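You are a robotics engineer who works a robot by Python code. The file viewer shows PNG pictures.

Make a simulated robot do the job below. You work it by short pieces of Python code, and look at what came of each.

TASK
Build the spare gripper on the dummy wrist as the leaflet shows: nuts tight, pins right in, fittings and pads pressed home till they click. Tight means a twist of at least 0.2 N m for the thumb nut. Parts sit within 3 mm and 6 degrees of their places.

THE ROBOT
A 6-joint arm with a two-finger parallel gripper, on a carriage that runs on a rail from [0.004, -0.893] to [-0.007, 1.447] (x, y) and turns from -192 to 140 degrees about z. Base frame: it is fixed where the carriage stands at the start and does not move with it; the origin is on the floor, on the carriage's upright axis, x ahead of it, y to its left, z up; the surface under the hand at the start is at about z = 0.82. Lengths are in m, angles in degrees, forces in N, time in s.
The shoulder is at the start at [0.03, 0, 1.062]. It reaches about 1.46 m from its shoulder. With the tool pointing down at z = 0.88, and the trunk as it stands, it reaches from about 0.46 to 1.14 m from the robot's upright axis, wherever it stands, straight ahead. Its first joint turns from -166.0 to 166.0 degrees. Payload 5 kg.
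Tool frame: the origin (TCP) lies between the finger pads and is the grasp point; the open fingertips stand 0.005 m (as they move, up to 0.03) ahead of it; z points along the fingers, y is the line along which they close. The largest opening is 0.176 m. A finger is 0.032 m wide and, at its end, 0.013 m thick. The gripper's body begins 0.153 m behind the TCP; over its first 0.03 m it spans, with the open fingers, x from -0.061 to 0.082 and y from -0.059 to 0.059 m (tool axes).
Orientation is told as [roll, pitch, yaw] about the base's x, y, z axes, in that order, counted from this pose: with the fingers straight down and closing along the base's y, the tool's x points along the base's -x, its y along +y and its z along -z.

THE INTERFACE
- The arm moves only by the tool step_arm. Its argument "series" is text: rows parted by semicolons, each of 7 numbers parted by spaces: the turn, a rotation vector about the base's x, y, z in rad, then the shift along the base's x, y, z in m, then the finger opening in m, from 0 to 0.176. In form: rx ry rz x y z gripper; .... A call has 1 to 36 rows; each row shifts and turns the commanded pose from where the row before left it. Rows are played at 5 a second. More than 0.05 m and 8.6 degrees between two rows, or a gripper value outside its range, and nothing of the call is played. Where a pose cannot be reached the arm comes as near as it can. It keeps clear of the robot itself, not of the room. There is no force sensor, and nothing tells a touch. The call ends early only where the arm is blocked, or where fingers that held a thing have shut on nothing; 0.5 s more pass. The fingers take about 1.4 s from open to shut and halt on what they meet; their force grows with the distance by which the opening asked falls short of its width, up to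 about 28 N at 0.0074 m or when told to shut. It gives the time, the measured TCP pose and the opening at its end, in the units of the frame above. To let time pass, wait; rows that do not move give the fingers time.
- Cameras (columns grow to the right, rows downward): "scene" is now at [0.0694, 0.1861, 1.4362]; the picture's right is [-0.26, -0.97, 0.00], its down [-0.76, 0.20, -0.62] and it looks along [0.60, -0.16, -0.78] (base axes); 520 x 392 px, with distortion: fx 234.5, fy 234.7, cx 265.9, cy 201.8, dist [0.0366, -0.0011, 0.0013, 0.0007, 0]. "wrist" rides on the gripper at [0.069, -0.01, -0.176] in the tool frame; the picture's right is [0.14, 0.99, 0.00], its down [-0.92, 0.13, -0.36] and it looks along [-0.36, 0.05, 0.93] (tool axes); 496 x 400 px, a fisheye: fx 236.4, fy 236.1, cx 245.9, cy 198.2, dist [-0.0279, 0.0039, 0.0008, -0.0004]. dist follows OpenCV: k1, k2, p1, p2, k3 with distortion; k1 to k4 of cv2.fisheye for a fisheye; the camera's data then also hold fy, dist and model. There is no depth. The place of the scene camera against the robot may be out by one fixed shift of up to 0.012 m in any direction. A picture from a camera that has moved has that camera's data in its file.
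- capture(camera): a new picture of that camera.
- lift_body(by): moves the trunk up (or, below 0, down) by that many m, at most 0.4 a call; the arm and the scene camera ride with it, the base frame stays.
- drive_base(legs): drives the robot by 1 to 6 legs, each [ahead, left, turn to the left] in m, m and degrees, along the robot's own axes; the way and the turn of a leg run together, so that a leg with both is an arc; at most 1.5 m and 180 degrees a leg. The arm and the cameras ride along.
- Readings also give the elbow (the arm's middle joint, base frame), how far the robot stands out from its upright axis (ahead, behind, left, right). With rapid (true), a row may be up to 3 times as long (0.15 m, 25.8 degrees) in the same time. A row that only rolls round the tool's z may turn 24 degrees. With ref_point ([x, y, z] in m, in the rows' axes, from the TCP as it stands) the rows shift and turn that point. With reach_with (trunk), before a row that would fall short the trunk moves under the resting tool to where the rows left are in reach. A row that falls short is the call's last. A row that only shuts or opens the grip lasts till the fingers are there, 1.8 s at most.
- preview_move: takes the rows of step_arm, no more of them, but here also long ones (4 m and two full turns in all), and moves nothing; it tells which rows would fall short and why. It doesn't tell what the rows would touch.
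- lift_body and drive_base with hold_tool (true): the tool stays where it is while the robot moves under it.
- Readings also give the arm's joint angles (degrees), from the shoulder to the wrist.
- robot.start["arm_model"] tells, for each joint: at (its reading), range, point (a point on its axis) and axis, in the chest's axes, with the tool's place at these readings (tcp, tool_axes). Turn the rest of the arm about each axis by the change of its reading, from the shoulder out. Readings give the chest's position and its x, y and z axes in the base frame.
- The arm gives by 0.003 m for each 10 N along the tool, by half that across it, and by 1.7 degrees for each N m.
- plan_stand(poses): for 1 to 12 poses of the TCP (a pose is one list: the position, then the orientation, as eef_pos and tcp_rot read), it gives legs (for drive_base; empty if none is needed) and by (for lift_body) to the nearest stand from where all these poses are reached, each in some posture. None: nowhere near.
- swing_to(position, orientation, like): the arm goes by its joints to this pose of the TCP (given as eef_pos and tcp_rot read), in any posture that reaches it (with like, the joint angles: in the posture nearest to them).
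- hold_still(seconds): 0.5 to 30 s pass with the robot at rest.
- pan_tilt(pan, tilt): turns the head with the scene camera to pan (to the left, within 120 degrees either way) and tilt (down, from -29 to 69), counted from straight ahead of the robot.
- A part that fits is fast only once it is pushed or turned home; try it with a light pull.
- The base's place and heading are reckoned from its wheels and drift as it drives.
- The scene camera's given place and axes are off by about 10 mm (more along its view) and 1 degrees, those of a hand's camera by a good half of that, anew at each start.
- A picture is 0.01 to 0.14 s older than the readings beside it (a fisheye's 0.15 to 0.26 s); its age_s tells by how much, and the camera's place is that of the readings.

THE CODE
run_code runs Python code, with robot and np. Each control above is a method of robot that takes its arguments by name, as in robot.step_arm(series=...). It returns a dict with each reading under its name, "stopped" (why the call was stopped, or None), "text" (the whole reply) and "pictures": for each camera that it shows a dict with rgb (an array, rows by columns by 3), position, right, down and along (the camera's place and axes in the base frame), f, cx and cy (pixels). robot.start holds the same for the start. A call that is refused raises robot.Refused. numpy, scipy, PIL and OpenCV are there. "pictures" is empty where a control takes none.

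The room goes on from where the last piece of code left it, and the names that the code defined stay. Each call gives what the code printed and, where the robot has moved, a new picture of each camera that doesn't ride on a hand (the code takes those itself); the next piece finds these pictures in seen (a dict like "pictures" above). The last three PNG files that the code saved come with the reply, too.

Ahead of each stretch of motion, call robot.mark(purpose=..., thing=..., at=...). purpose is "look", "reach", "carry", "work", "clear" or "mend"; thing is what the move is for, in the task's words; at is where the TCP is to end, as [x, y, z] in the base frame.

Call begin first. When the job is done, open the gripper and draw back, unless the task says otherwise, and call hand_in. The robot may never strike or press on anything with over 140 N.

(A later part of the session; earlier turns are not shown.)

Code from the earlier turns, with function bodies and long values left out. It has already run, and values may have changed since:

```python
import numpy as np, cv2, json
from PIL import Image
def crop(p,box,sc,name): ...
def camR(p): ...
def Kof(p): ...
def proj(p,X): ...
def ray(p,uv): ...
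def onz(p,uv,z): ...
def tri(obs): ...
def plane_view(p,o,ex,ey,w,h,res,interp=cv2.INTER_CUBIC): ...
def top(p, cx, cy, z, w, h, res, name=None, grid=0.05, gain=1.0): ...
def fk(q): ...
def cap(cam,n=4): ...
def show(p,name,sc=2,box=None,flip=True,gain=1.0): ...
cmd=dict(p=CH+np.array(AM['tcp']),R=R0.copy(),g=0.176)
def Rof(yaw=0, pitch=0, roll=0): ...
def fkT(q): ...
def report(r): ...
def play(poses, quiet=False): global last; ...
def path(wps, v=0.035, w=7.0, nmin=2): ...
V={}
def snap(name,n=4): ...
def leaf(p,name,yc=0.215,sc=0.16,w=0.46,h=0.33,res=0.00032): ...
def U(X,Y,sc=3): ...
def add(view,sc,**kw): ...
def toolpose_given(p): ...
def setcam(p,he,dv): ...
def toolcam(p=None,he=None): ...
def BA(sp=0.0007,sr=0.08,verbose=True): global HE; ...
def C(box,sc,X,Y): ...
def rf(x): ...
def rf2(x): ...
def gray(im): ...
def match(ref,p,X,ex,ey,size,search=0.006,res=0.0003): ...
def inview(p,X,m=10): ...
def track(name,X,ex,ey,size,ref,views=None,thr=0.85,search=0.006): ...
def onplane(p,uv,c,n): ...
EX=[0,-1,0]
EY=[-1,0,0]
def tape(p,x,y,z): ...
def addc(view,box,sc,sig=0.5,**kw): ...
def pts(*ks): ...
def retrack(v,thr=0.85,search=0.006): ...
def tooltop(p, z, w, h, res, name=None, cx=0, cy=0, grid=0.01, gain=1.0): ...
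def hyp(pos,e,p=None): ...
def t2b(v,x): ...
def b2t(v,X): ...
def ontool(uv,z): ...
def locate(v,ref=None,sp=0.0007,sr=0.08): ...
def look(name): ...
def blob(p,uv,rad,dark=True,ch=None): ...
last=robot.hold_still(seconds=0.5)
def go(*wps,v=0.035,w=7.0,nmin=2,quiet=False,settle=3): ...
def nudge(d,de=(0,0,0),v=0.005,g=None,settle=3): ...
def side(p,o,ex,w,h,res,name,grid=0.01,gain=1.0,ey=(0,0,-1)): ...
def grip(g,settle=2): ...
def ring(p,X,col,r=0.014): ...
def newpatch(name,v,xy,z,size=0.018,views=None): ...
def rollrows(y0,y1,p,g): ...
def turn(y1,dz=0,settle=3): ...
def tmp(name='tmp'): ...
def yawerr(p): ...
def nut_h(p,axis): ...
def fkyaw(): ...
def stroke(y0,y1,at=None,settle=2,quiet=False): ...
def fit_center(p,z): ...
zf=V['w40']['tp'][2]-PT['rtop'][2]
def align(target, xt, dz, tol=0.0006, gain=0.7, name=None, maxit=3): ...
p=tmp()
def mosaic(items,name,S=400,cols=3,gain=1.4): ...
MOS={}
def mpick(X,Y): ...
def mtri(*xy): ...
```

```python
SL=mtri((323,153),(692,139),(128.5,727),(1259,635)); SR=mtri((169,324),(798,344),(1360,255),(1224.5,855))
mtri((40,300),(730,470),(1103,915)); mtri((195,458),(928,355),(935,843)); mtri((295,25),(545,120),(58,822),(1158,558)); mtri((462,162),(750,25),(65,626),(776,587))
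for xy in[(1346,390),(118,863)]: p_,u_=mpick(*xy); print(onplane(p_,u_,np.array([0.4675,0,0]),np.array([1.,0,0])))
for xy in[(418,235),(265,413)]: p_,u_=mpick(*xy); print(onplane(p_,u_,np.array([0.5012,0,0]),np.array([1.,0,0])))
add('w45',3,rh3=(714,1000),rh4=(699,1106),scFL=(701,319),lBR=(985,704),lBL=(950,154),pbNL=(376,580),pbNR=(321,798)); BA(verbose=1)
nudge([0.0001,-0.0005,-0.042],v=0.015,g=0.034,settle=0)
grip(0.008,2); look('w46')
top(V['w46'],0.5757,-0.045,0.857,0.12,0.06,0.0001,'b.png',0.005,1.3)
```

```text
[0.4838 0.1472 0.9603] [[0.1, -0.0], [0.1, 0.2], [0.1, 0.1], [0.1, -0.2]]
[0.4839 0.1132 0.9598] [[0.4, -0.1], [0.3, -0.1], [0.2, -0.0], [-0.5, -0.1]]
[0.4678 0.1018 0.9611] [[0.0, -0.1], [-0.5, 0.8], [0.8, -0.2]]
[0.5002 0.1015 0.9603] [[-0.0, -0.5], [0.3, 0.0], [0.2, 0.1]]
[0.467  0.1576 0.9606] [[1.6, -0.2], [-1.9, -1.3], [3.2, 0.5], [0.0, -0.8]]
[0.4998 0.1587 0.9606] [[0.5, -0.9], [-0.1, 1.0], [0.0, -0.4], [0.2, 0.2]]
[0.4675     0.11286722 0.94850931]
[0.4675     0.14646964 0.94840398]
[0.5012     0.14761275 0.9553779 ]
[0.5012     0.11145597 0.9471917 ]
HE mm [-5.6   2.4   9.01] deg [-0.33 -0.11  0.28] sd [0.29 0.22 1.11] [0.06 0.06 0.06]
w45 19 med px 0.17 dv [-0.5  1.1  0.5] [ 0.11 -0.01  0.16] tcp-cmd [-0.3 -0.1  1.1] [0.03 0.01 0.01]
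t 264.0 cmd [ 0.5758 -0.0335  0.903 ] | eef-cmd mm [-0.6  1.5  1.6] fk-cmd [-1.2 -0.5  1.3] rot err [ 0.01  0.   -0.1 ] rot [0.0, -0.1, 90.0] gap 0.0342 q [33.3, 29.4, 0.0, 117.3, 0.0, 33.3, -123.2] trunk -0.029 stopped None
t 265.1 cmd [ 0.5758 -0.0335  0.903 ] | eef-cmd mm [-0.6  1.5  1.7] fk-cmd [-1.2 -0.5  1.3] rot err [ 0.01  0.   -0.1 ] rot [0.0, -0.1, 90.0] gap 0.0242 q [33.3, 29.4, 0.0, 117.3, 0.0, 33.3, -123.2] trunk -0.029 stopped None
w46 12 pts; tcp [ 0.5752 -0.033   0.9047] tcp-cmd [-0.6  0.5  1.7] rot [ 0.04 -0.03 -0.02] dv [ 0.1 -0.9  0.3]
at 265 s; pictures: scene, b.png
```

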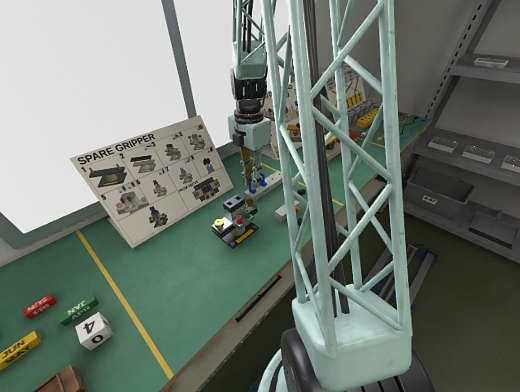

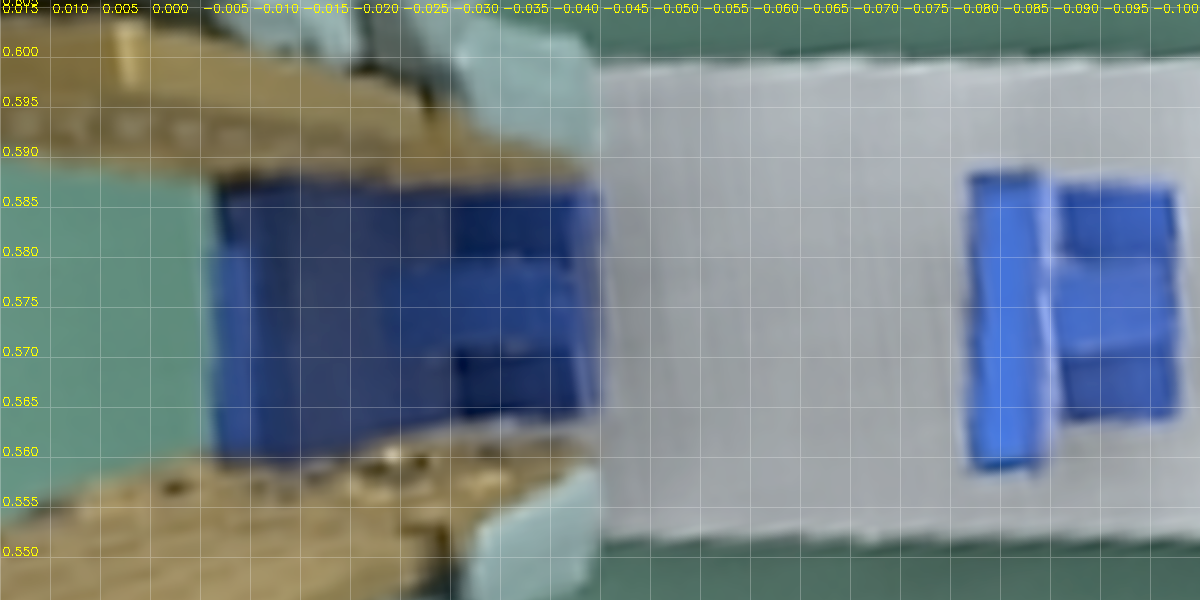

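```python
robot.mark(purpose='carry',thing='first blue finger',at=[0.4839,0.115,1.019])
go(([0.5758,-0.0335,0.935],None,None),([0.565,-0.012,0.975],None,None),v=0.02)
look('w47'); show(V['w47'],'a.png',3); top(V['w47'],0.5757,-0.045,0.8455,0.12,0.06,0.0001,'b.png',0.005,1.3)
side(toolcam(V['w47']),[0.008,0,0.05],[0,-1,0],0.05,0.09,0.0001,'c.png',0.005,1.5,ey=(0,0,1))
```

```text
t 267.0 cmd [ 0.565 -0.012  0.975] | eef-cmd mm [-1.9 -0.9 -1.3] fk-cmd [-1.7 -1.4 -0.4] rot err [ 0.01  0.   -0.1 ] rot [0.0, -0.1, 89.9] gap 0.0242 q [32.3, 23.3, 0.0, 117.0, 0.0, 39.7, -122.2] trunk -0.029 stopped None
w47 17 pts; tcp [ 0.5635 -0.0119  0.9749] tcp-cmd [-1.5  0.1 -0.1] rot [ 0.06  0.04 -0.04] dv [-0.2  1.4 -0.1]
at 267 s; pictures: scene, a.png, b.png, c.png
```

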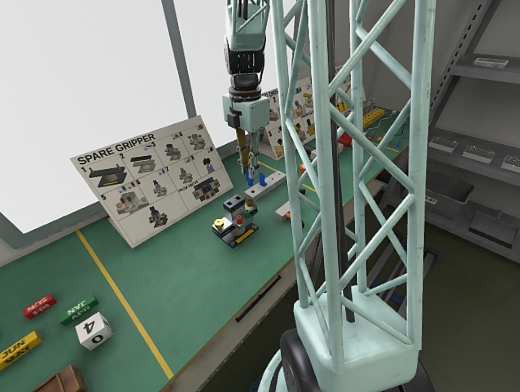

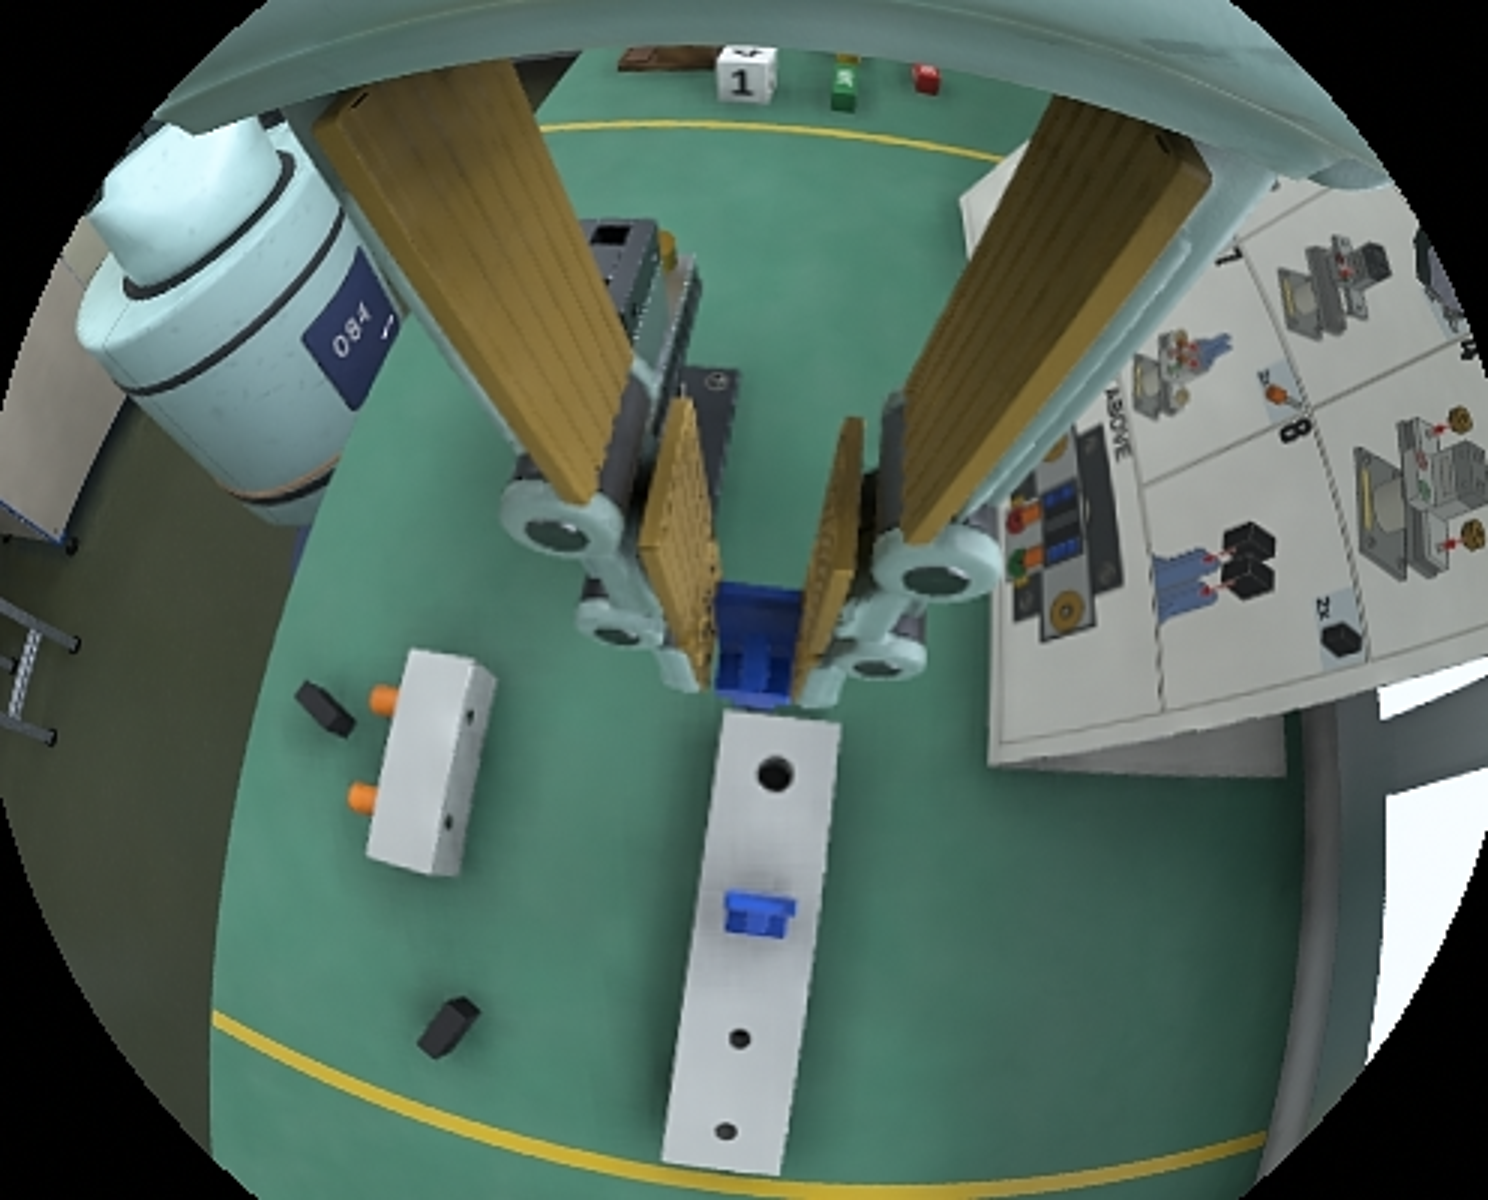

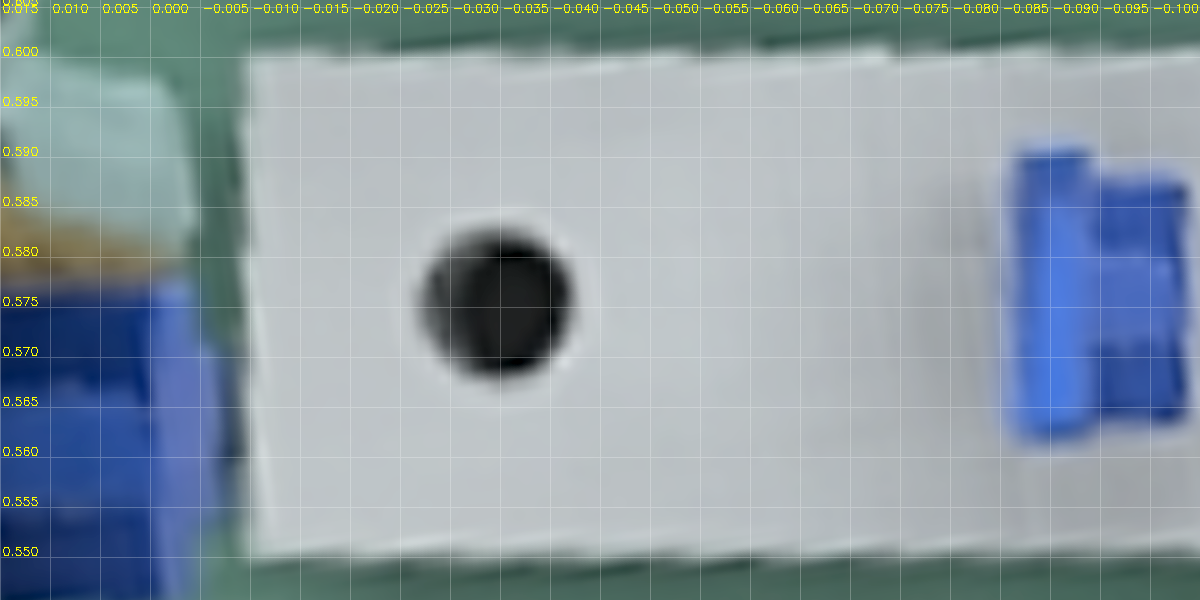

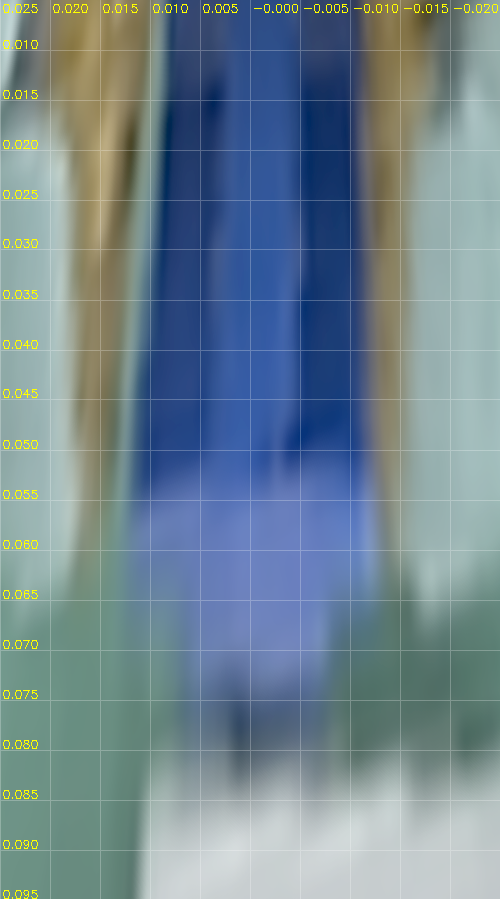

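```python
tg=b2t('w46',[0.5754,-0.0348,0.8455]); tg[1]=-0.0002; print(tg)
def shift_in_hand(pa,pb,x,size=0.018):
    Y,sc=match(toolcam(pa),toolcam(pb),x,[1,0,0],[0,1,0],size); return (None,0) if Y is None else (np.round((Y-x)*1e3,2),round(float(sc),2))
print(shift_in_hand(V['w46'],V['w47'],np.array([0.001,0,0.047]),0.012),shift_in_hand(V['w46'],V['w47'],np.array([-0.006,0,0.0]),0.012))
go(([0.54,0.03,1.04],None,None),([0.492,0.105,1.06],None,None),([0.4842,0.1145,1.048],90.2,None),v=0.03)
look('w48'); print(t2b('w48',tg+[0,0,0.022]),SR)
show(V['w48'],'a.png',3); tooltop(V['w48'],V['w48']['tp'][2]-0.960,0.07,0.07,0.0001,'b.png',gain=1.4,grid=0.005)
S=cap('scene'); show(S,'c.png',8,(190,140,290,250),flip=False)
```

```text
[ 0.00179302 -0.0002      0.05914949]
(array([-0.06,  0.06,  0.  ]), 0.97) (array([-0.05, -0.03,  0.  ]), 0.99)
t 269.4 cmd [0.4842 0.1145 1.048 ] | eef-cmd mm [-2.2 -0.2  0.7] fk-cmd [-1.2 -0.2  0.4] rot err [-0.1  -0.06  0.28] rot [-0.1, 0.1, 90.4] gap 0.0242 q [24.8, 9.2, 0.0, 128.0, -0.1, 42.7, -115.2] trunk -0.029 stopped None
w48 34 pts; tcp [0.4831 0.1153 1.0492] tcp-cmd [-1.1  0.8  1.2] rot [-0.09  0.    0.29] dv [0.2 1.9 0.7]
[0.48334289 0.11336499 0.96803393] [0.48389866 0.11324088 0.95977513]
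at 269 s; pictures: scene, a.png, b.png, c.png
```

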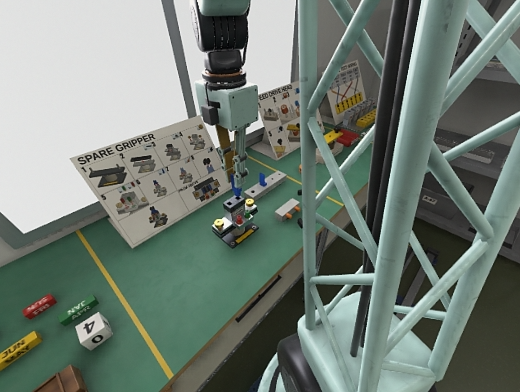

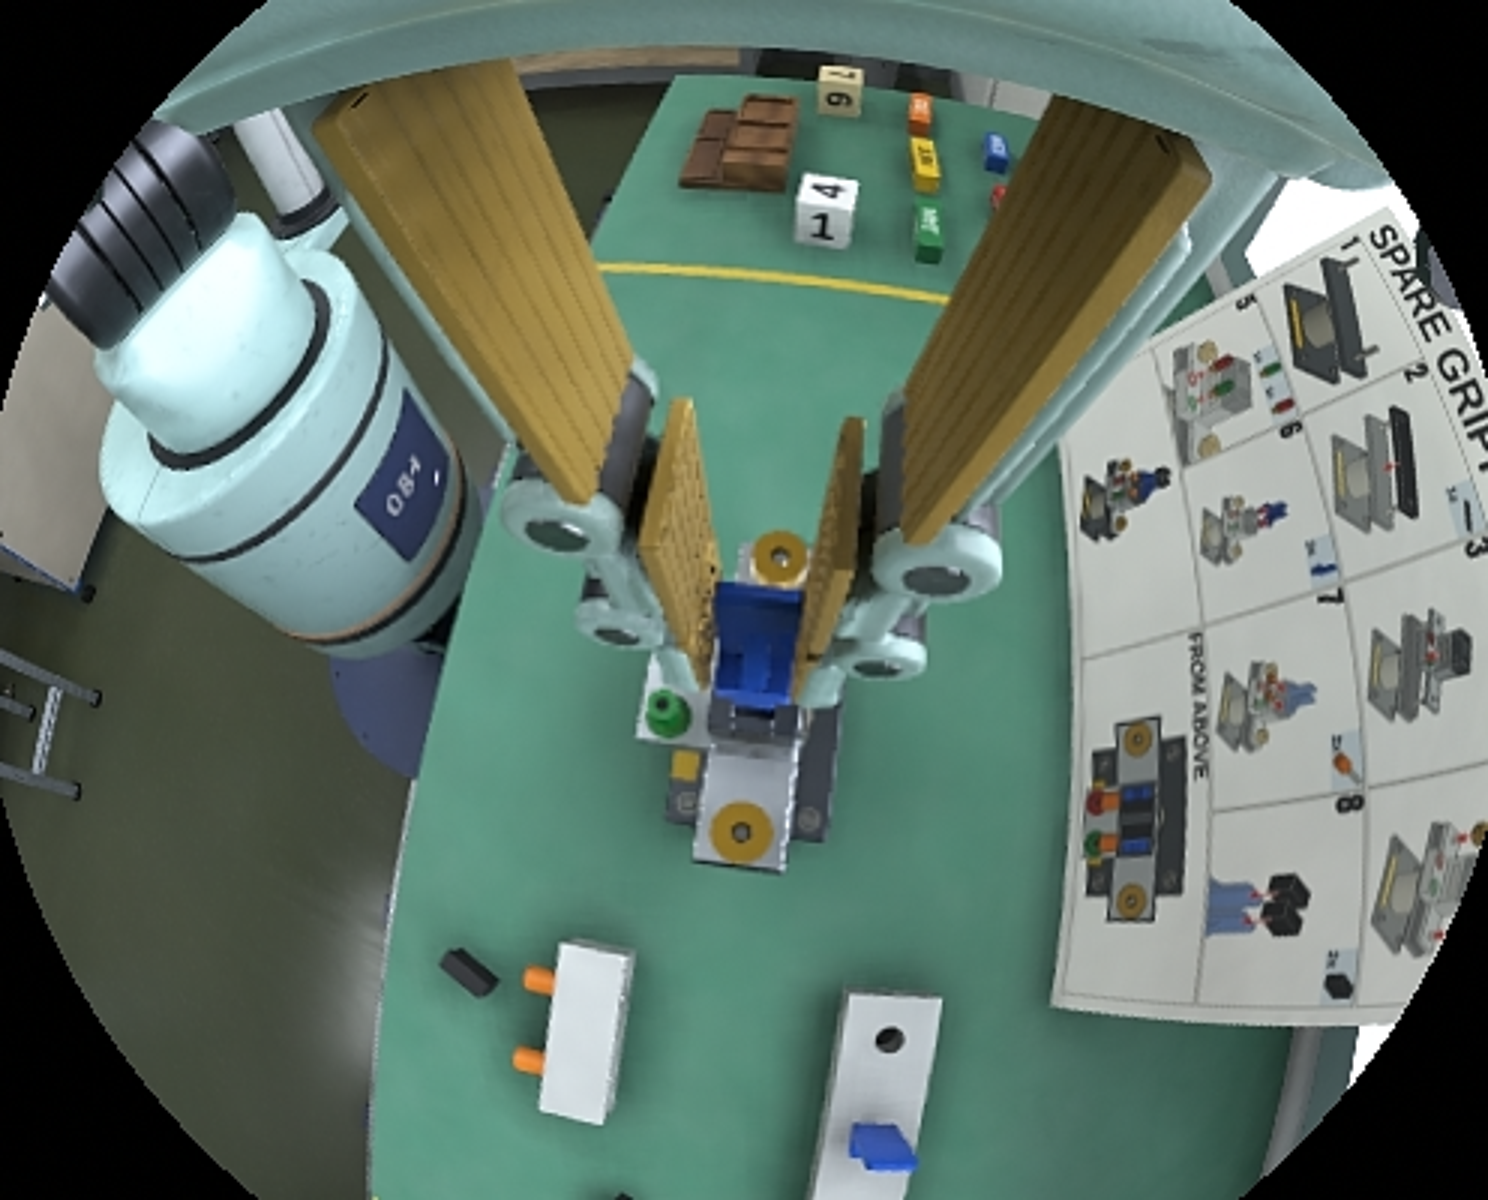

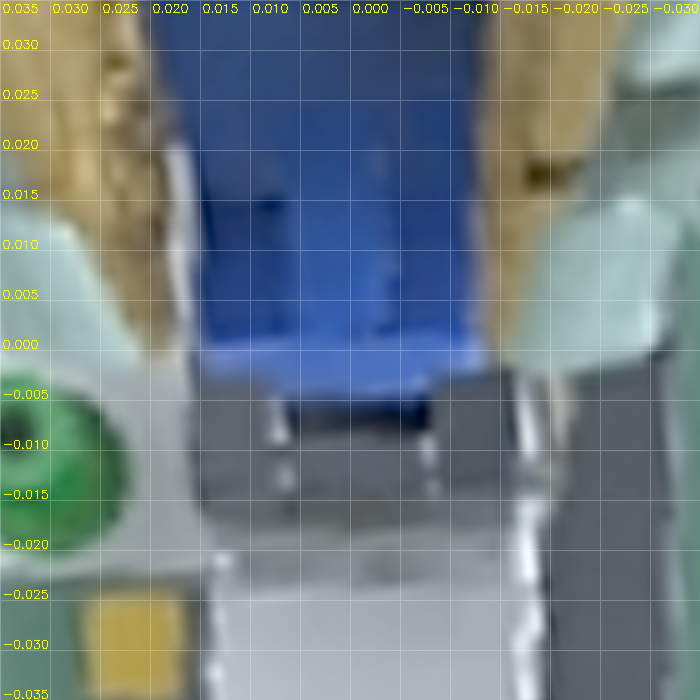

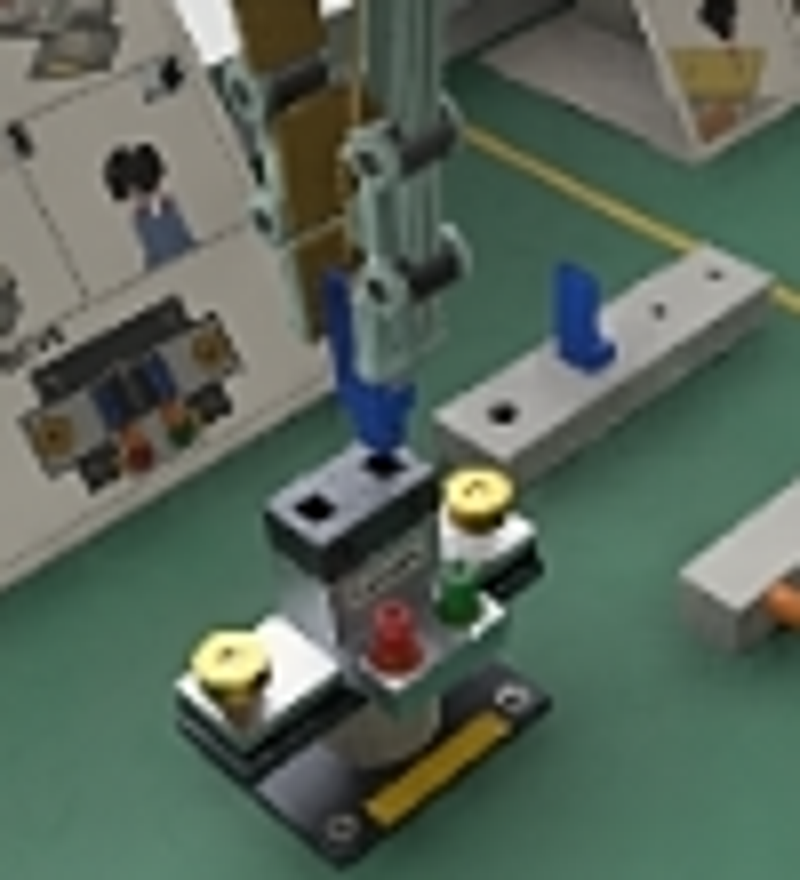

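```python
newpatch('nutR2','w48',(741,832),0.9167,0.030,['w47']); newpatch('nutL2','w48',(780,557),0.9167,0.018,['w47'])
nudge([0.0003,-0.0001,-0.006],v=0.004,settle=2); look('w49'); d=SR[:2]-t2b('w49',tg+[0,0,0.022])[:2]; print(d)
p0=cmd['p']+[d[0],d[1],0]
go((p0+[0,0,-0.001],None,None),(p0+[0,0,-0.009],None,None),v=0.0025,settle=2); p=tmp(); s=shift_in_hand(V['w48'],p,np.array([0.001,0,0.047]),0.012); print(s)
if p['tp'][2]-cmd['p'][2]<0.003:
    nudge([0,0,1.0162-cmd['p'][2]],v=0.005,settle=2); p=tmp(); print(shift_in_hand(V['w48'],p,np.array([0.001,0,0.047]),0.012), p['tp'][2]-tg[2])
tooltop(p,p['tp'][2]-0.960,0.07,0.07,0.0001,'b.png',gain=1.4,grid=0.005)
S=cap('scene'); show(S,'c.png',8,(190,140,290,250),flip=False)
```

```text
t 270.7 cmd [0.4845 0.1144 1.042 ] | eef-cmd mm [-0.3 -0.9  1.3] fk-cmd [-0.8 -1.4  1.7] rot err [-0.1  -0.06  0.28] rot [-0.1, 0.1, 90.4] gap 0.0242 q [24.9, 9.6, 0.0, 128.2, -0.1, 42.1, -115.3] trunk -0.029 stopped None
w49 36 pts; tcp [0.4833 0.1143 1.0442] tcp-cmd [-1.2 -0.1  2.2] rot [-0.12  0.01  0.27] dv [-1.   1.   1.2]
[0.00040553 0.00086818]
t 272.4 cmd [0.4849 0.1153 1.033 ] | eef-cmd mm [-0.5  0.   1.4] fk-cmd [-0.3  0.1  0.4] rot err [-0.39  0.08  0.26] rot [0.0, 0.3, 90.4] gap 0.0242 q [24.4, 10.3, 0.0, 128.9, -0.6, 40.7, -114.4] trunk -0.029 stopped None
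tmp 35 pts; tcp [0.4843 0.116  1.0344] tcp-cmd [-0.6  0.7  1.4] rot [-0.47  0.15  0.27] dv [-0.3  0.4 -0.2]
(array([0.09, 0.05, 0.  ]), 0.98)
t 273.9 cmd [0.4849 0.1153 1.0162] | eef-cmd mm [-1.2 -0.3  2. ] fk-cmd [-0.8 -0.7  1.7] rot err [-0.26  0.02  0.21] rot [0.0, 0.3, 90.4] gap 0.0242 q [24.6, 11.4, 0.0, 129.9, -0.4, 38.6, -114.7] trunk -0.029 stopped None
tmp 34 pts; tcp [0.484  0.1157 1.0189] tcp-cmd [-0.9  0.5  2.7] rot [-0.13  0.05  0.27] dv [0.4 0.3 0.5]
(array([0.33, 0.1 , 0.  ]), 0.95) 0.9597123706623142
at 274 s; pictures: scene, b.png, c.png
```

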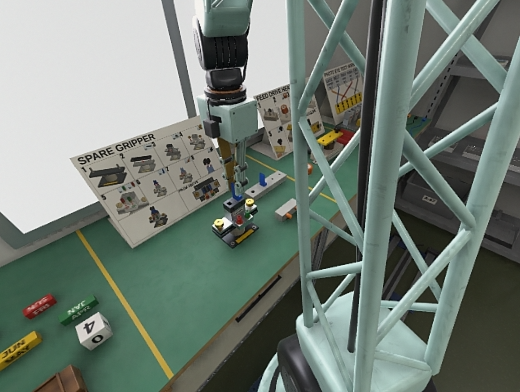

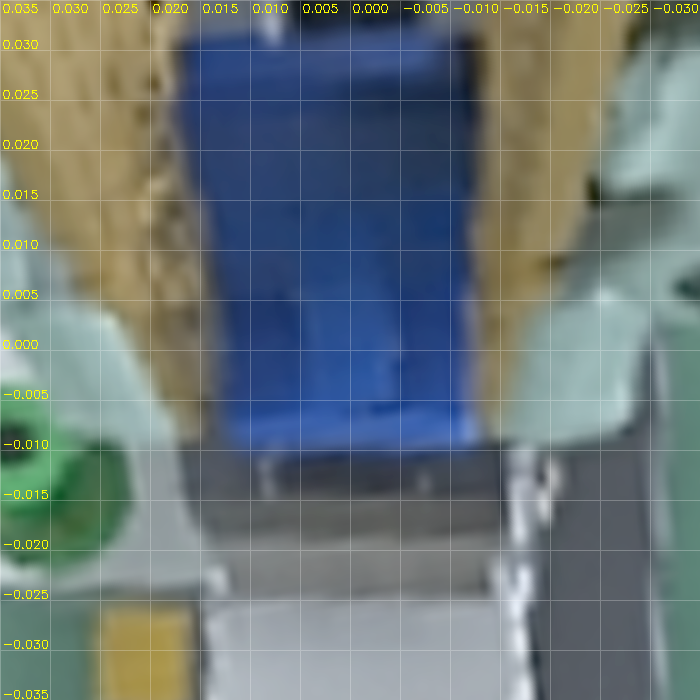

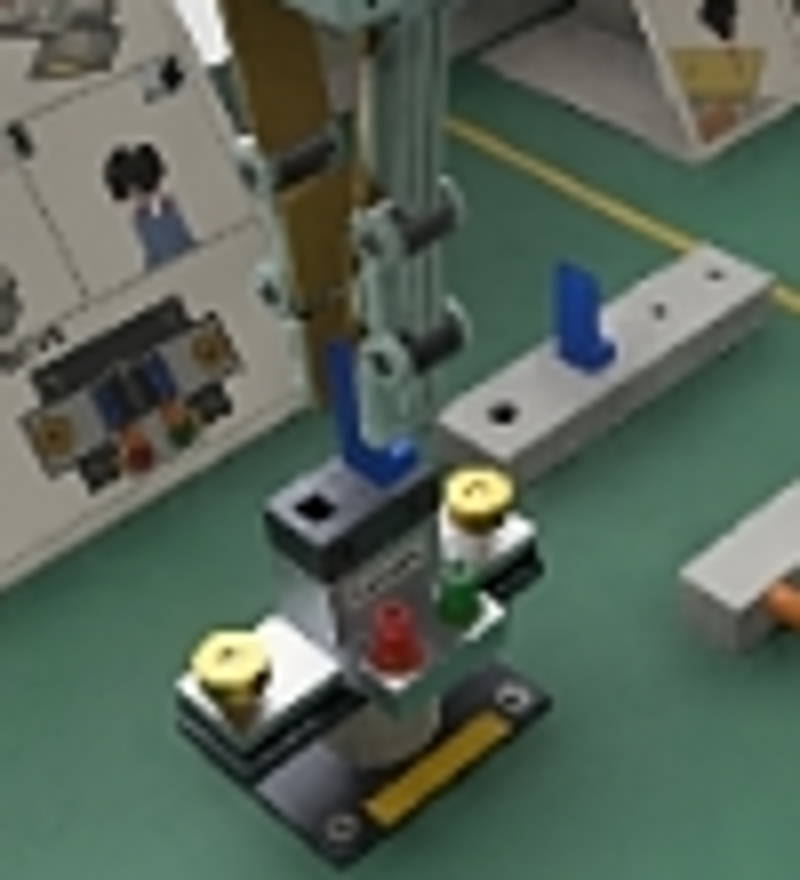

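```python
robot.mark(purpose='clear',thing='first blue finger',at=[0.485,0.11,1.055])
grip(0.036,0)
robot.mark(purpose='reach',thing='second blue finger',at=[0.5757,-0.093,0.904])
go(([0.485,0.108,1.05],None,0.038),([0.495,0.06,1.058],None,None),([0.568,-0.08,0.985],90,None),([0.5758,-0.0932,0.945],90,None),v=0.04)
look('w50'); Y,sc=match(V['w45'],V['w50'],[0.5757,-0.097,0.857],EX,EY,0.028); print(Y,sc)
top(V['w50'],0.5757,-0.085,0.857,0.1,0.06,0.0001,'a.png',0.005,1.3)
```

```text
t 274.7 cmd [0.4849 0.1153 1.0162] | eef-cmd mm [0.2 0.9 0.5] fk-cmd [ 0.  -0.1  0.8] rot err [-0.26  0.02  0.21] rot [0.0, 0.3, 90.5] gap 0.036 q [24.5, 11.5, 0.0, 129.9, -0.4, 38.5, -114.6] trunk -0.029 stopped None
t 277.4 cmd [ 0.5758 -0.0932  0.945 ] | eef-cmd mm [-2.3 -3.2 -0.3] fk-cmd [-3.2 -3.8 -1.1] rot err [0.12 0.04 0.03] rot [0.1, -0.1, 90.1] gap 0.0389 q [37.8, 28.9, 0.0, 111.2, 0.1, 40.0, -127.9] trunk -0.029 stopped None
w50 11 pts; tcp [ 0.573  -0.0962  0.9454] tcp-cmd [-2.8 -3.   0.4] rot [0.17 0.05 0.05] dv [ 1.6  0.3 -0.7]
[ 0.57576061 -0.09852163  0.857     ] 0.8790105
at 277 s; pictures: scene, a.png
```

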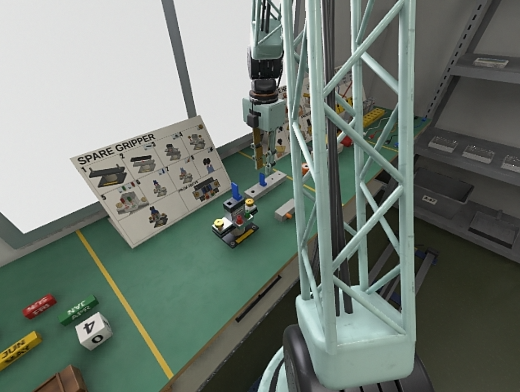

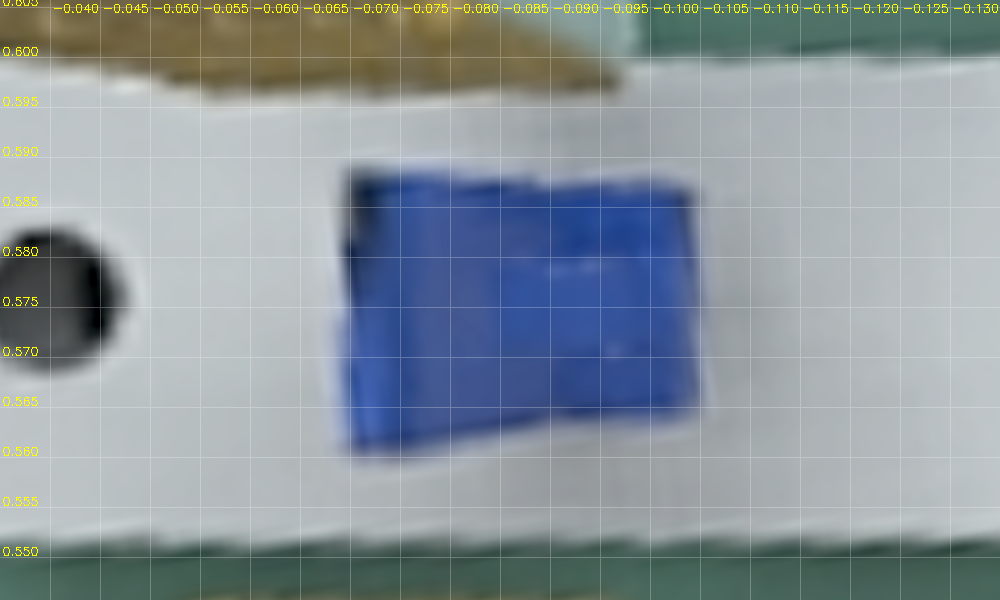

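```python
nudge([0.0012,0.001,-0.0415],v=0.015,g=0.035,settle=2); look('w51')
d=np.array([0.5755,-0.0935])-V['w51']['tp'][:2]; print(d)
if abs(d[0])>0.0009 or abs(d[1])>0.002: nudge([d[0],d[1],0],settle=0)
grip(0.008,2); look('w52')
tg2=b2t('w52',[0.5755,-0.0948,0.8455]); print(tg2, shift_in_hand(V['w46'],V['w52'],np.array([0.003,0,0.047]),0.014),shift_in_hand(V['w46'],V['w52'],np.array([-0.006,0,0.0]),0.012))
top(V['w52'],0.5757,-0.105,0.857,0.12,0.06,0.0001,'a.png',0.005,1.3)
assert 0.022<last['finger_gap']<0.026
robot.mark(purpose='carry',thing='second blue finger',at=[0.4838,0.1455,1.019])
p0=cmd['p'].copy()
go((p0+[0,0,0.032],None,None),([0.572,-0.083,0.97],80,None),([0.53,0.03,1.07],0,None),([0.49,0.15,1.11],-75,None),([0.4842,0.149,1.085],-90,None),([0.4842,0.1472-tg2[0],1.046],-89.8,None),v=0.03,w=7.5,settle=2)
look('w53'); tg2[1]=-0.0002; print(t2b('w53',tg2+[0,0,0.022]),SL,shift_in_hand(V['w52'],V['w53'],np.array([0.001,0,0.047]),0.012))
tooltop(V['w53'],V['w53']['tp'][2]-0.960,0.07,0.07,0.0001,'b.png',gain=1.4,grid=0.005); show(V['w53'],'c.png',3)
```

```text
t 278.9 cmd [ 0.577  -0.0922  0.9035] | eef-cmd mm [-1.8 -0.1 -2.1] fk-cmd [-1.4 -1.1 -1.1] rot err [ 0.05 -0.03  0.02] rot [0.0, -0.1, 90.1] gap 0.0348 q [37.4, 31.6, 0.0, 112.8, 0.1, 35.6, -127.5] trunk -0.029 stopped None
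w51 9 pts; tcp [ 0.5755 -0.0923  0.9027] tcp-cmd [-1.5 -0.1 -0.8] rot [ 0.09 -0.    0.04] dv [-0.5 -0.5 -0.7]
[ 2.56759319e-05 -1.23576236e-03]
t 280.1 cmd [ 0.577  -0.0922  0.9035] | eef-cmd mm [-1.8 -0.1 -2.1] fk-cmd [-2.3 -0.3 -1.7] rot err [0.12 0.05 0.02] rot [0.0, -0.1, 90.1] gap 0.024 q [37.4, 31.6, 0.0, 112.9, 0.1, 35.6, -127.5] trunk -0.029 stopped None
w52 8 pts; tcp [ 0.5755 -0.0922  0.903 ] tcp-cmd [-1.5 -0.  -0.5] rot [ 0.06 -0.07  0.04] dv [-0.5 -0.4 -0.3]
[2.65591122e-03 5.72064920e-05 5.75219880e-02] (array([0.42, 0.22, 0.  ]), 0.83) (array([-0.06,  0.87,  0.  ]), 0.89)
t 286.9 cmd [0.4842 0.1445 1.046 ] | eef-cmd mm [-0.2 -0.5 -0.8] fk-cmd [-0.7 -1.3 -0.1] rot err [-0.14 -0.16  0.28] rot [0.0, -0.1, -89.4] gap 0.024 q [21.7, 8.5, 0.0, 129.4, -0.1, 41.9, 67.9] trunk -0.029 stopped None
w53 36 pts; tcp [0.4842 0.1443 1.0456] tcp-cmd [ 0.  -0.3 -0.4] rot [-0.08 -0.11  0.31] dv [ 0.4 -0.5 -0. ]
[0.48414823 0.14682798 0.96603829] [0.48384388 0.14719998 0.96032758] (None, 0)
at 287 s; pictures: scene, a.png, b.png, c.png
```

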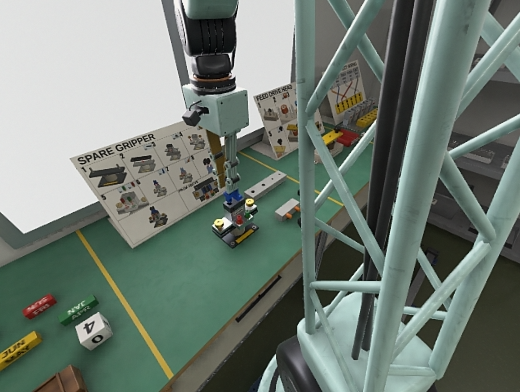

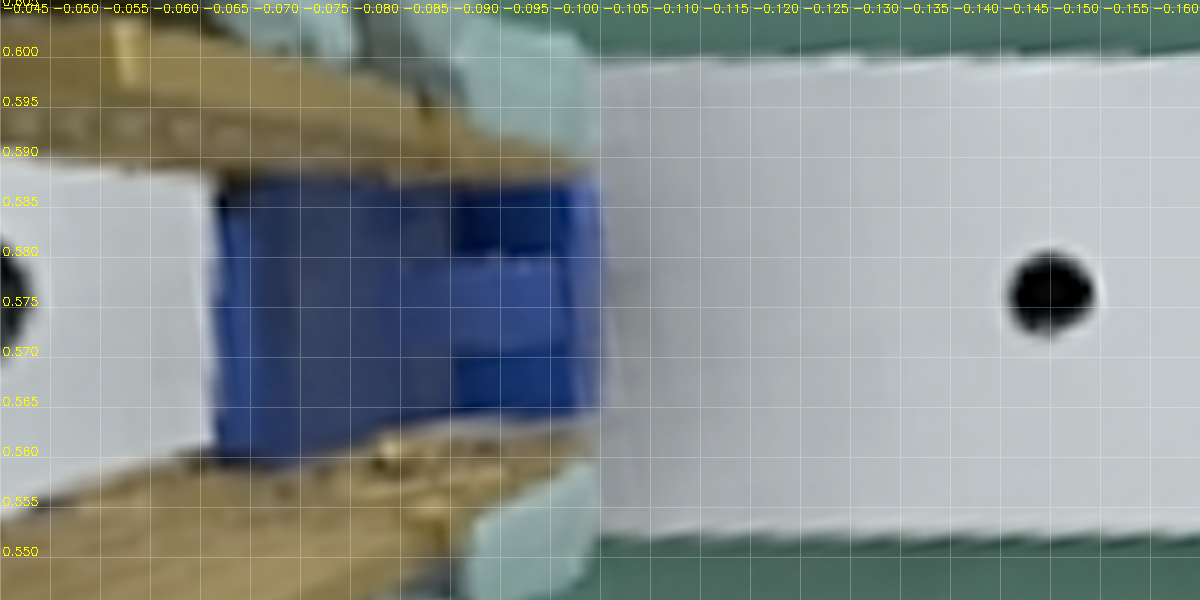

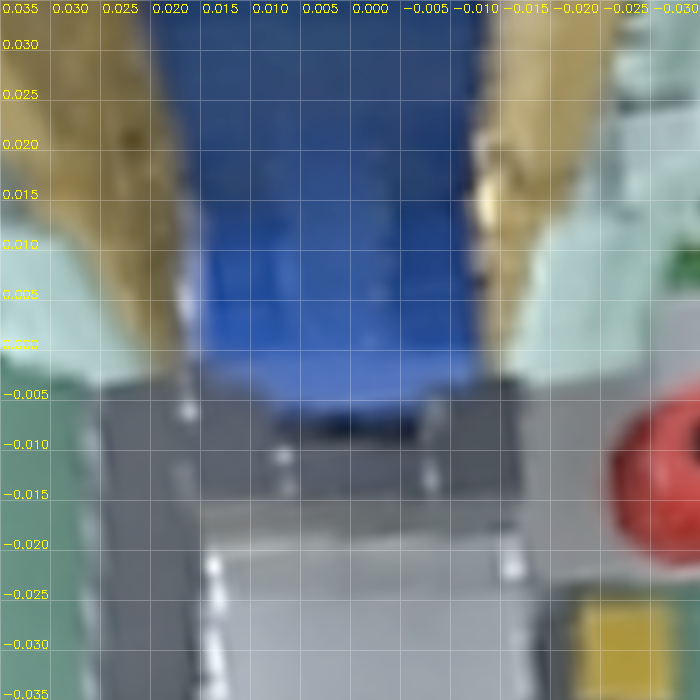

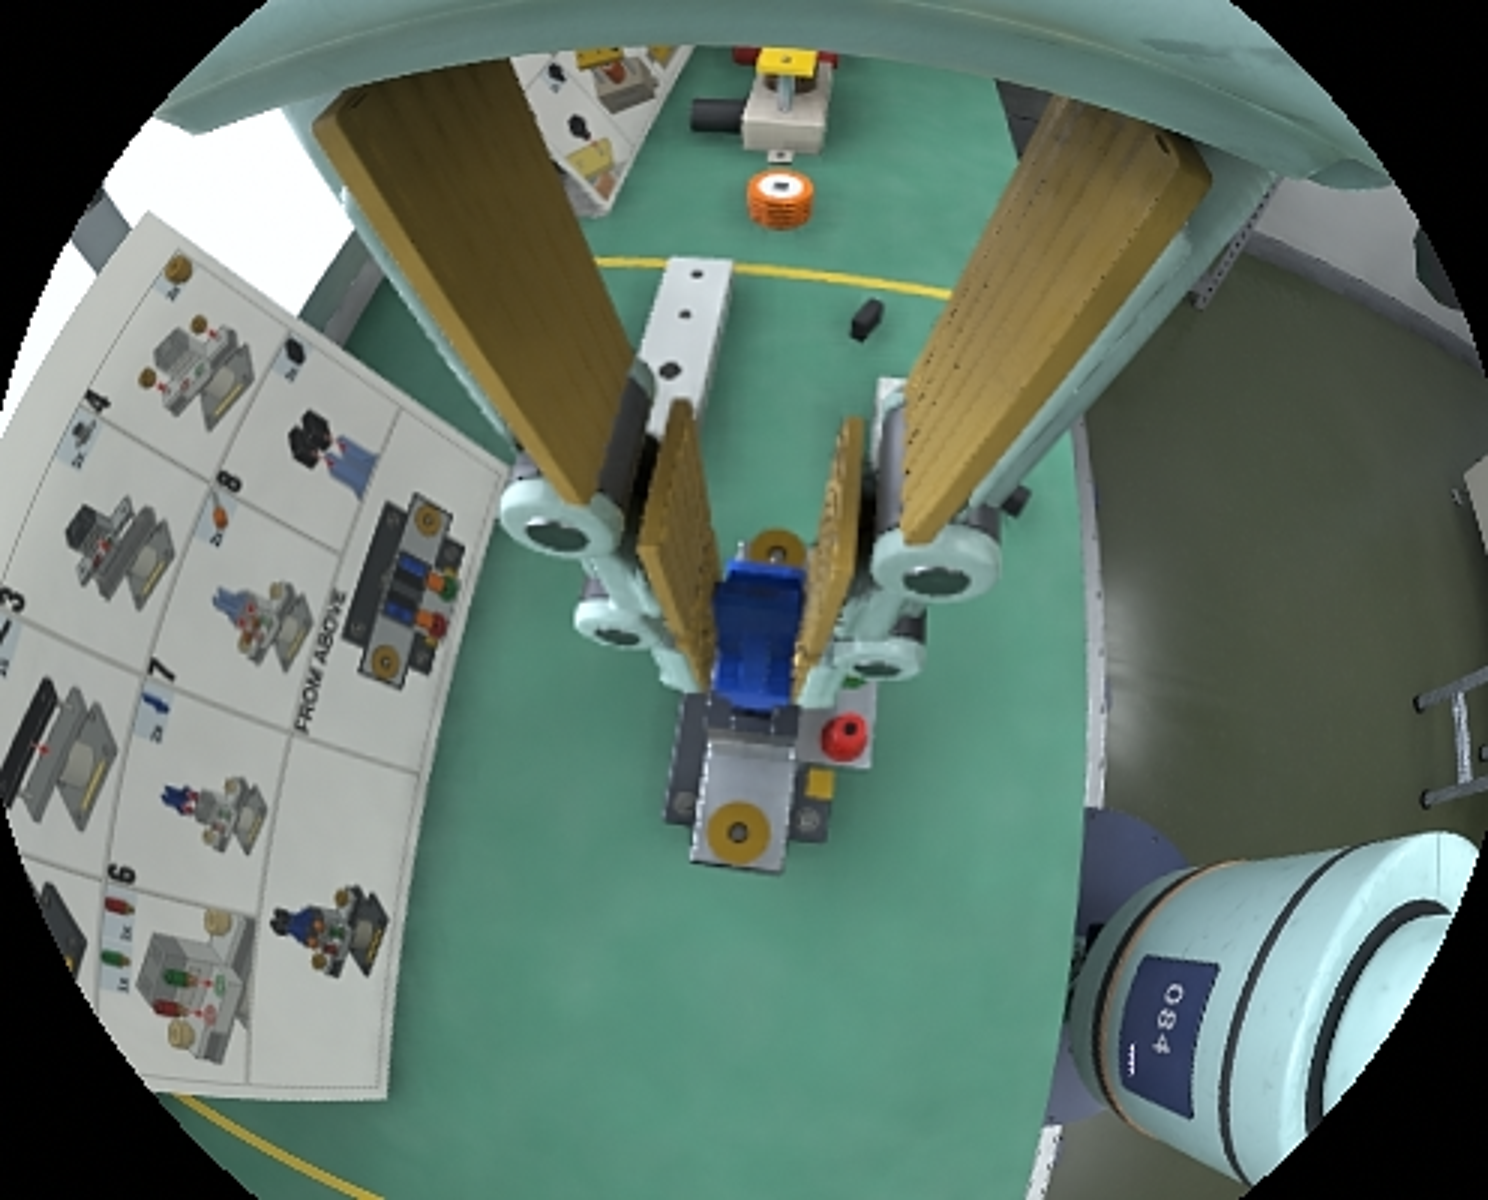

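```python
p0=cmd['p']+[-0.0002,0.0002,0]
go((p0+[0,0,-0.003],None,None),(p0+[0,0,-0.014],None,None),v=0.003,settle=1); p=tmp()
if p['tp'][2]-cmd['p'][2]<0.003:
    nudge([0,0,1.0145-cmd['p'][2]],v=0.005,settle=2); p=tmp(); print(p['tp'][2]-tg2[2])
tooltop(p,p['tp'][2]-0.960,0.07,0.07,0.0001,'b.png',gain=1.4,grid=0.005)
mosaic([(v,[0.395,-0.055,0.838],0.06) for v in('w37','w39','w27','w21','w19','w13')],'a.png',S=520,gain=1.1)
```

```text
t 288.5 cmd [0.484  0.1447 1.032 ] | eef-cmd mm [ 0.9 -0.3  1.6] fk-cmd [-0.  -1.   0.9] rot err [-0.17  0.29  0.21] rot [-0.2, -0.3, -89.5] gap 0.024 q [21.5, 9.6, 0.0, 130.0, -0.4, 40.6, 68.4] trunk -0.029 stopped None
tmp 35 pts; tcp [0.4846 0.1445 1.0337] tcp-cmd [ 0.6 -0.2  1.7] rot [-0.17  0.07  0.29] dv [ 0.6 -0.5 -0.7]
t 290.2 cmd [0.484  0.1447 1.0145] | eef-cmd mm [ 0.5 -1.7  2.2] fk-cmd [ 0.6 -2.   2.3] rot err [0.09 0.07 0.32] rot [0.0, 0.1, -89.5] gap 0.024 q [21.8, 10.8, 0.0, 131.0, 0.1, 38.3, 67.6] trunk -0.029 stopped None
tmp 32 pts; tcp [0.4846 0.1438 1.0166] tcp-cmd [ 0.6 -1.   2.1] rot [0.03 0.03 0.33] dv [ 0.3 -0.8  0.2]
0.9590369436426885
at 290 s; pictures: scene, b.png, a.png
```

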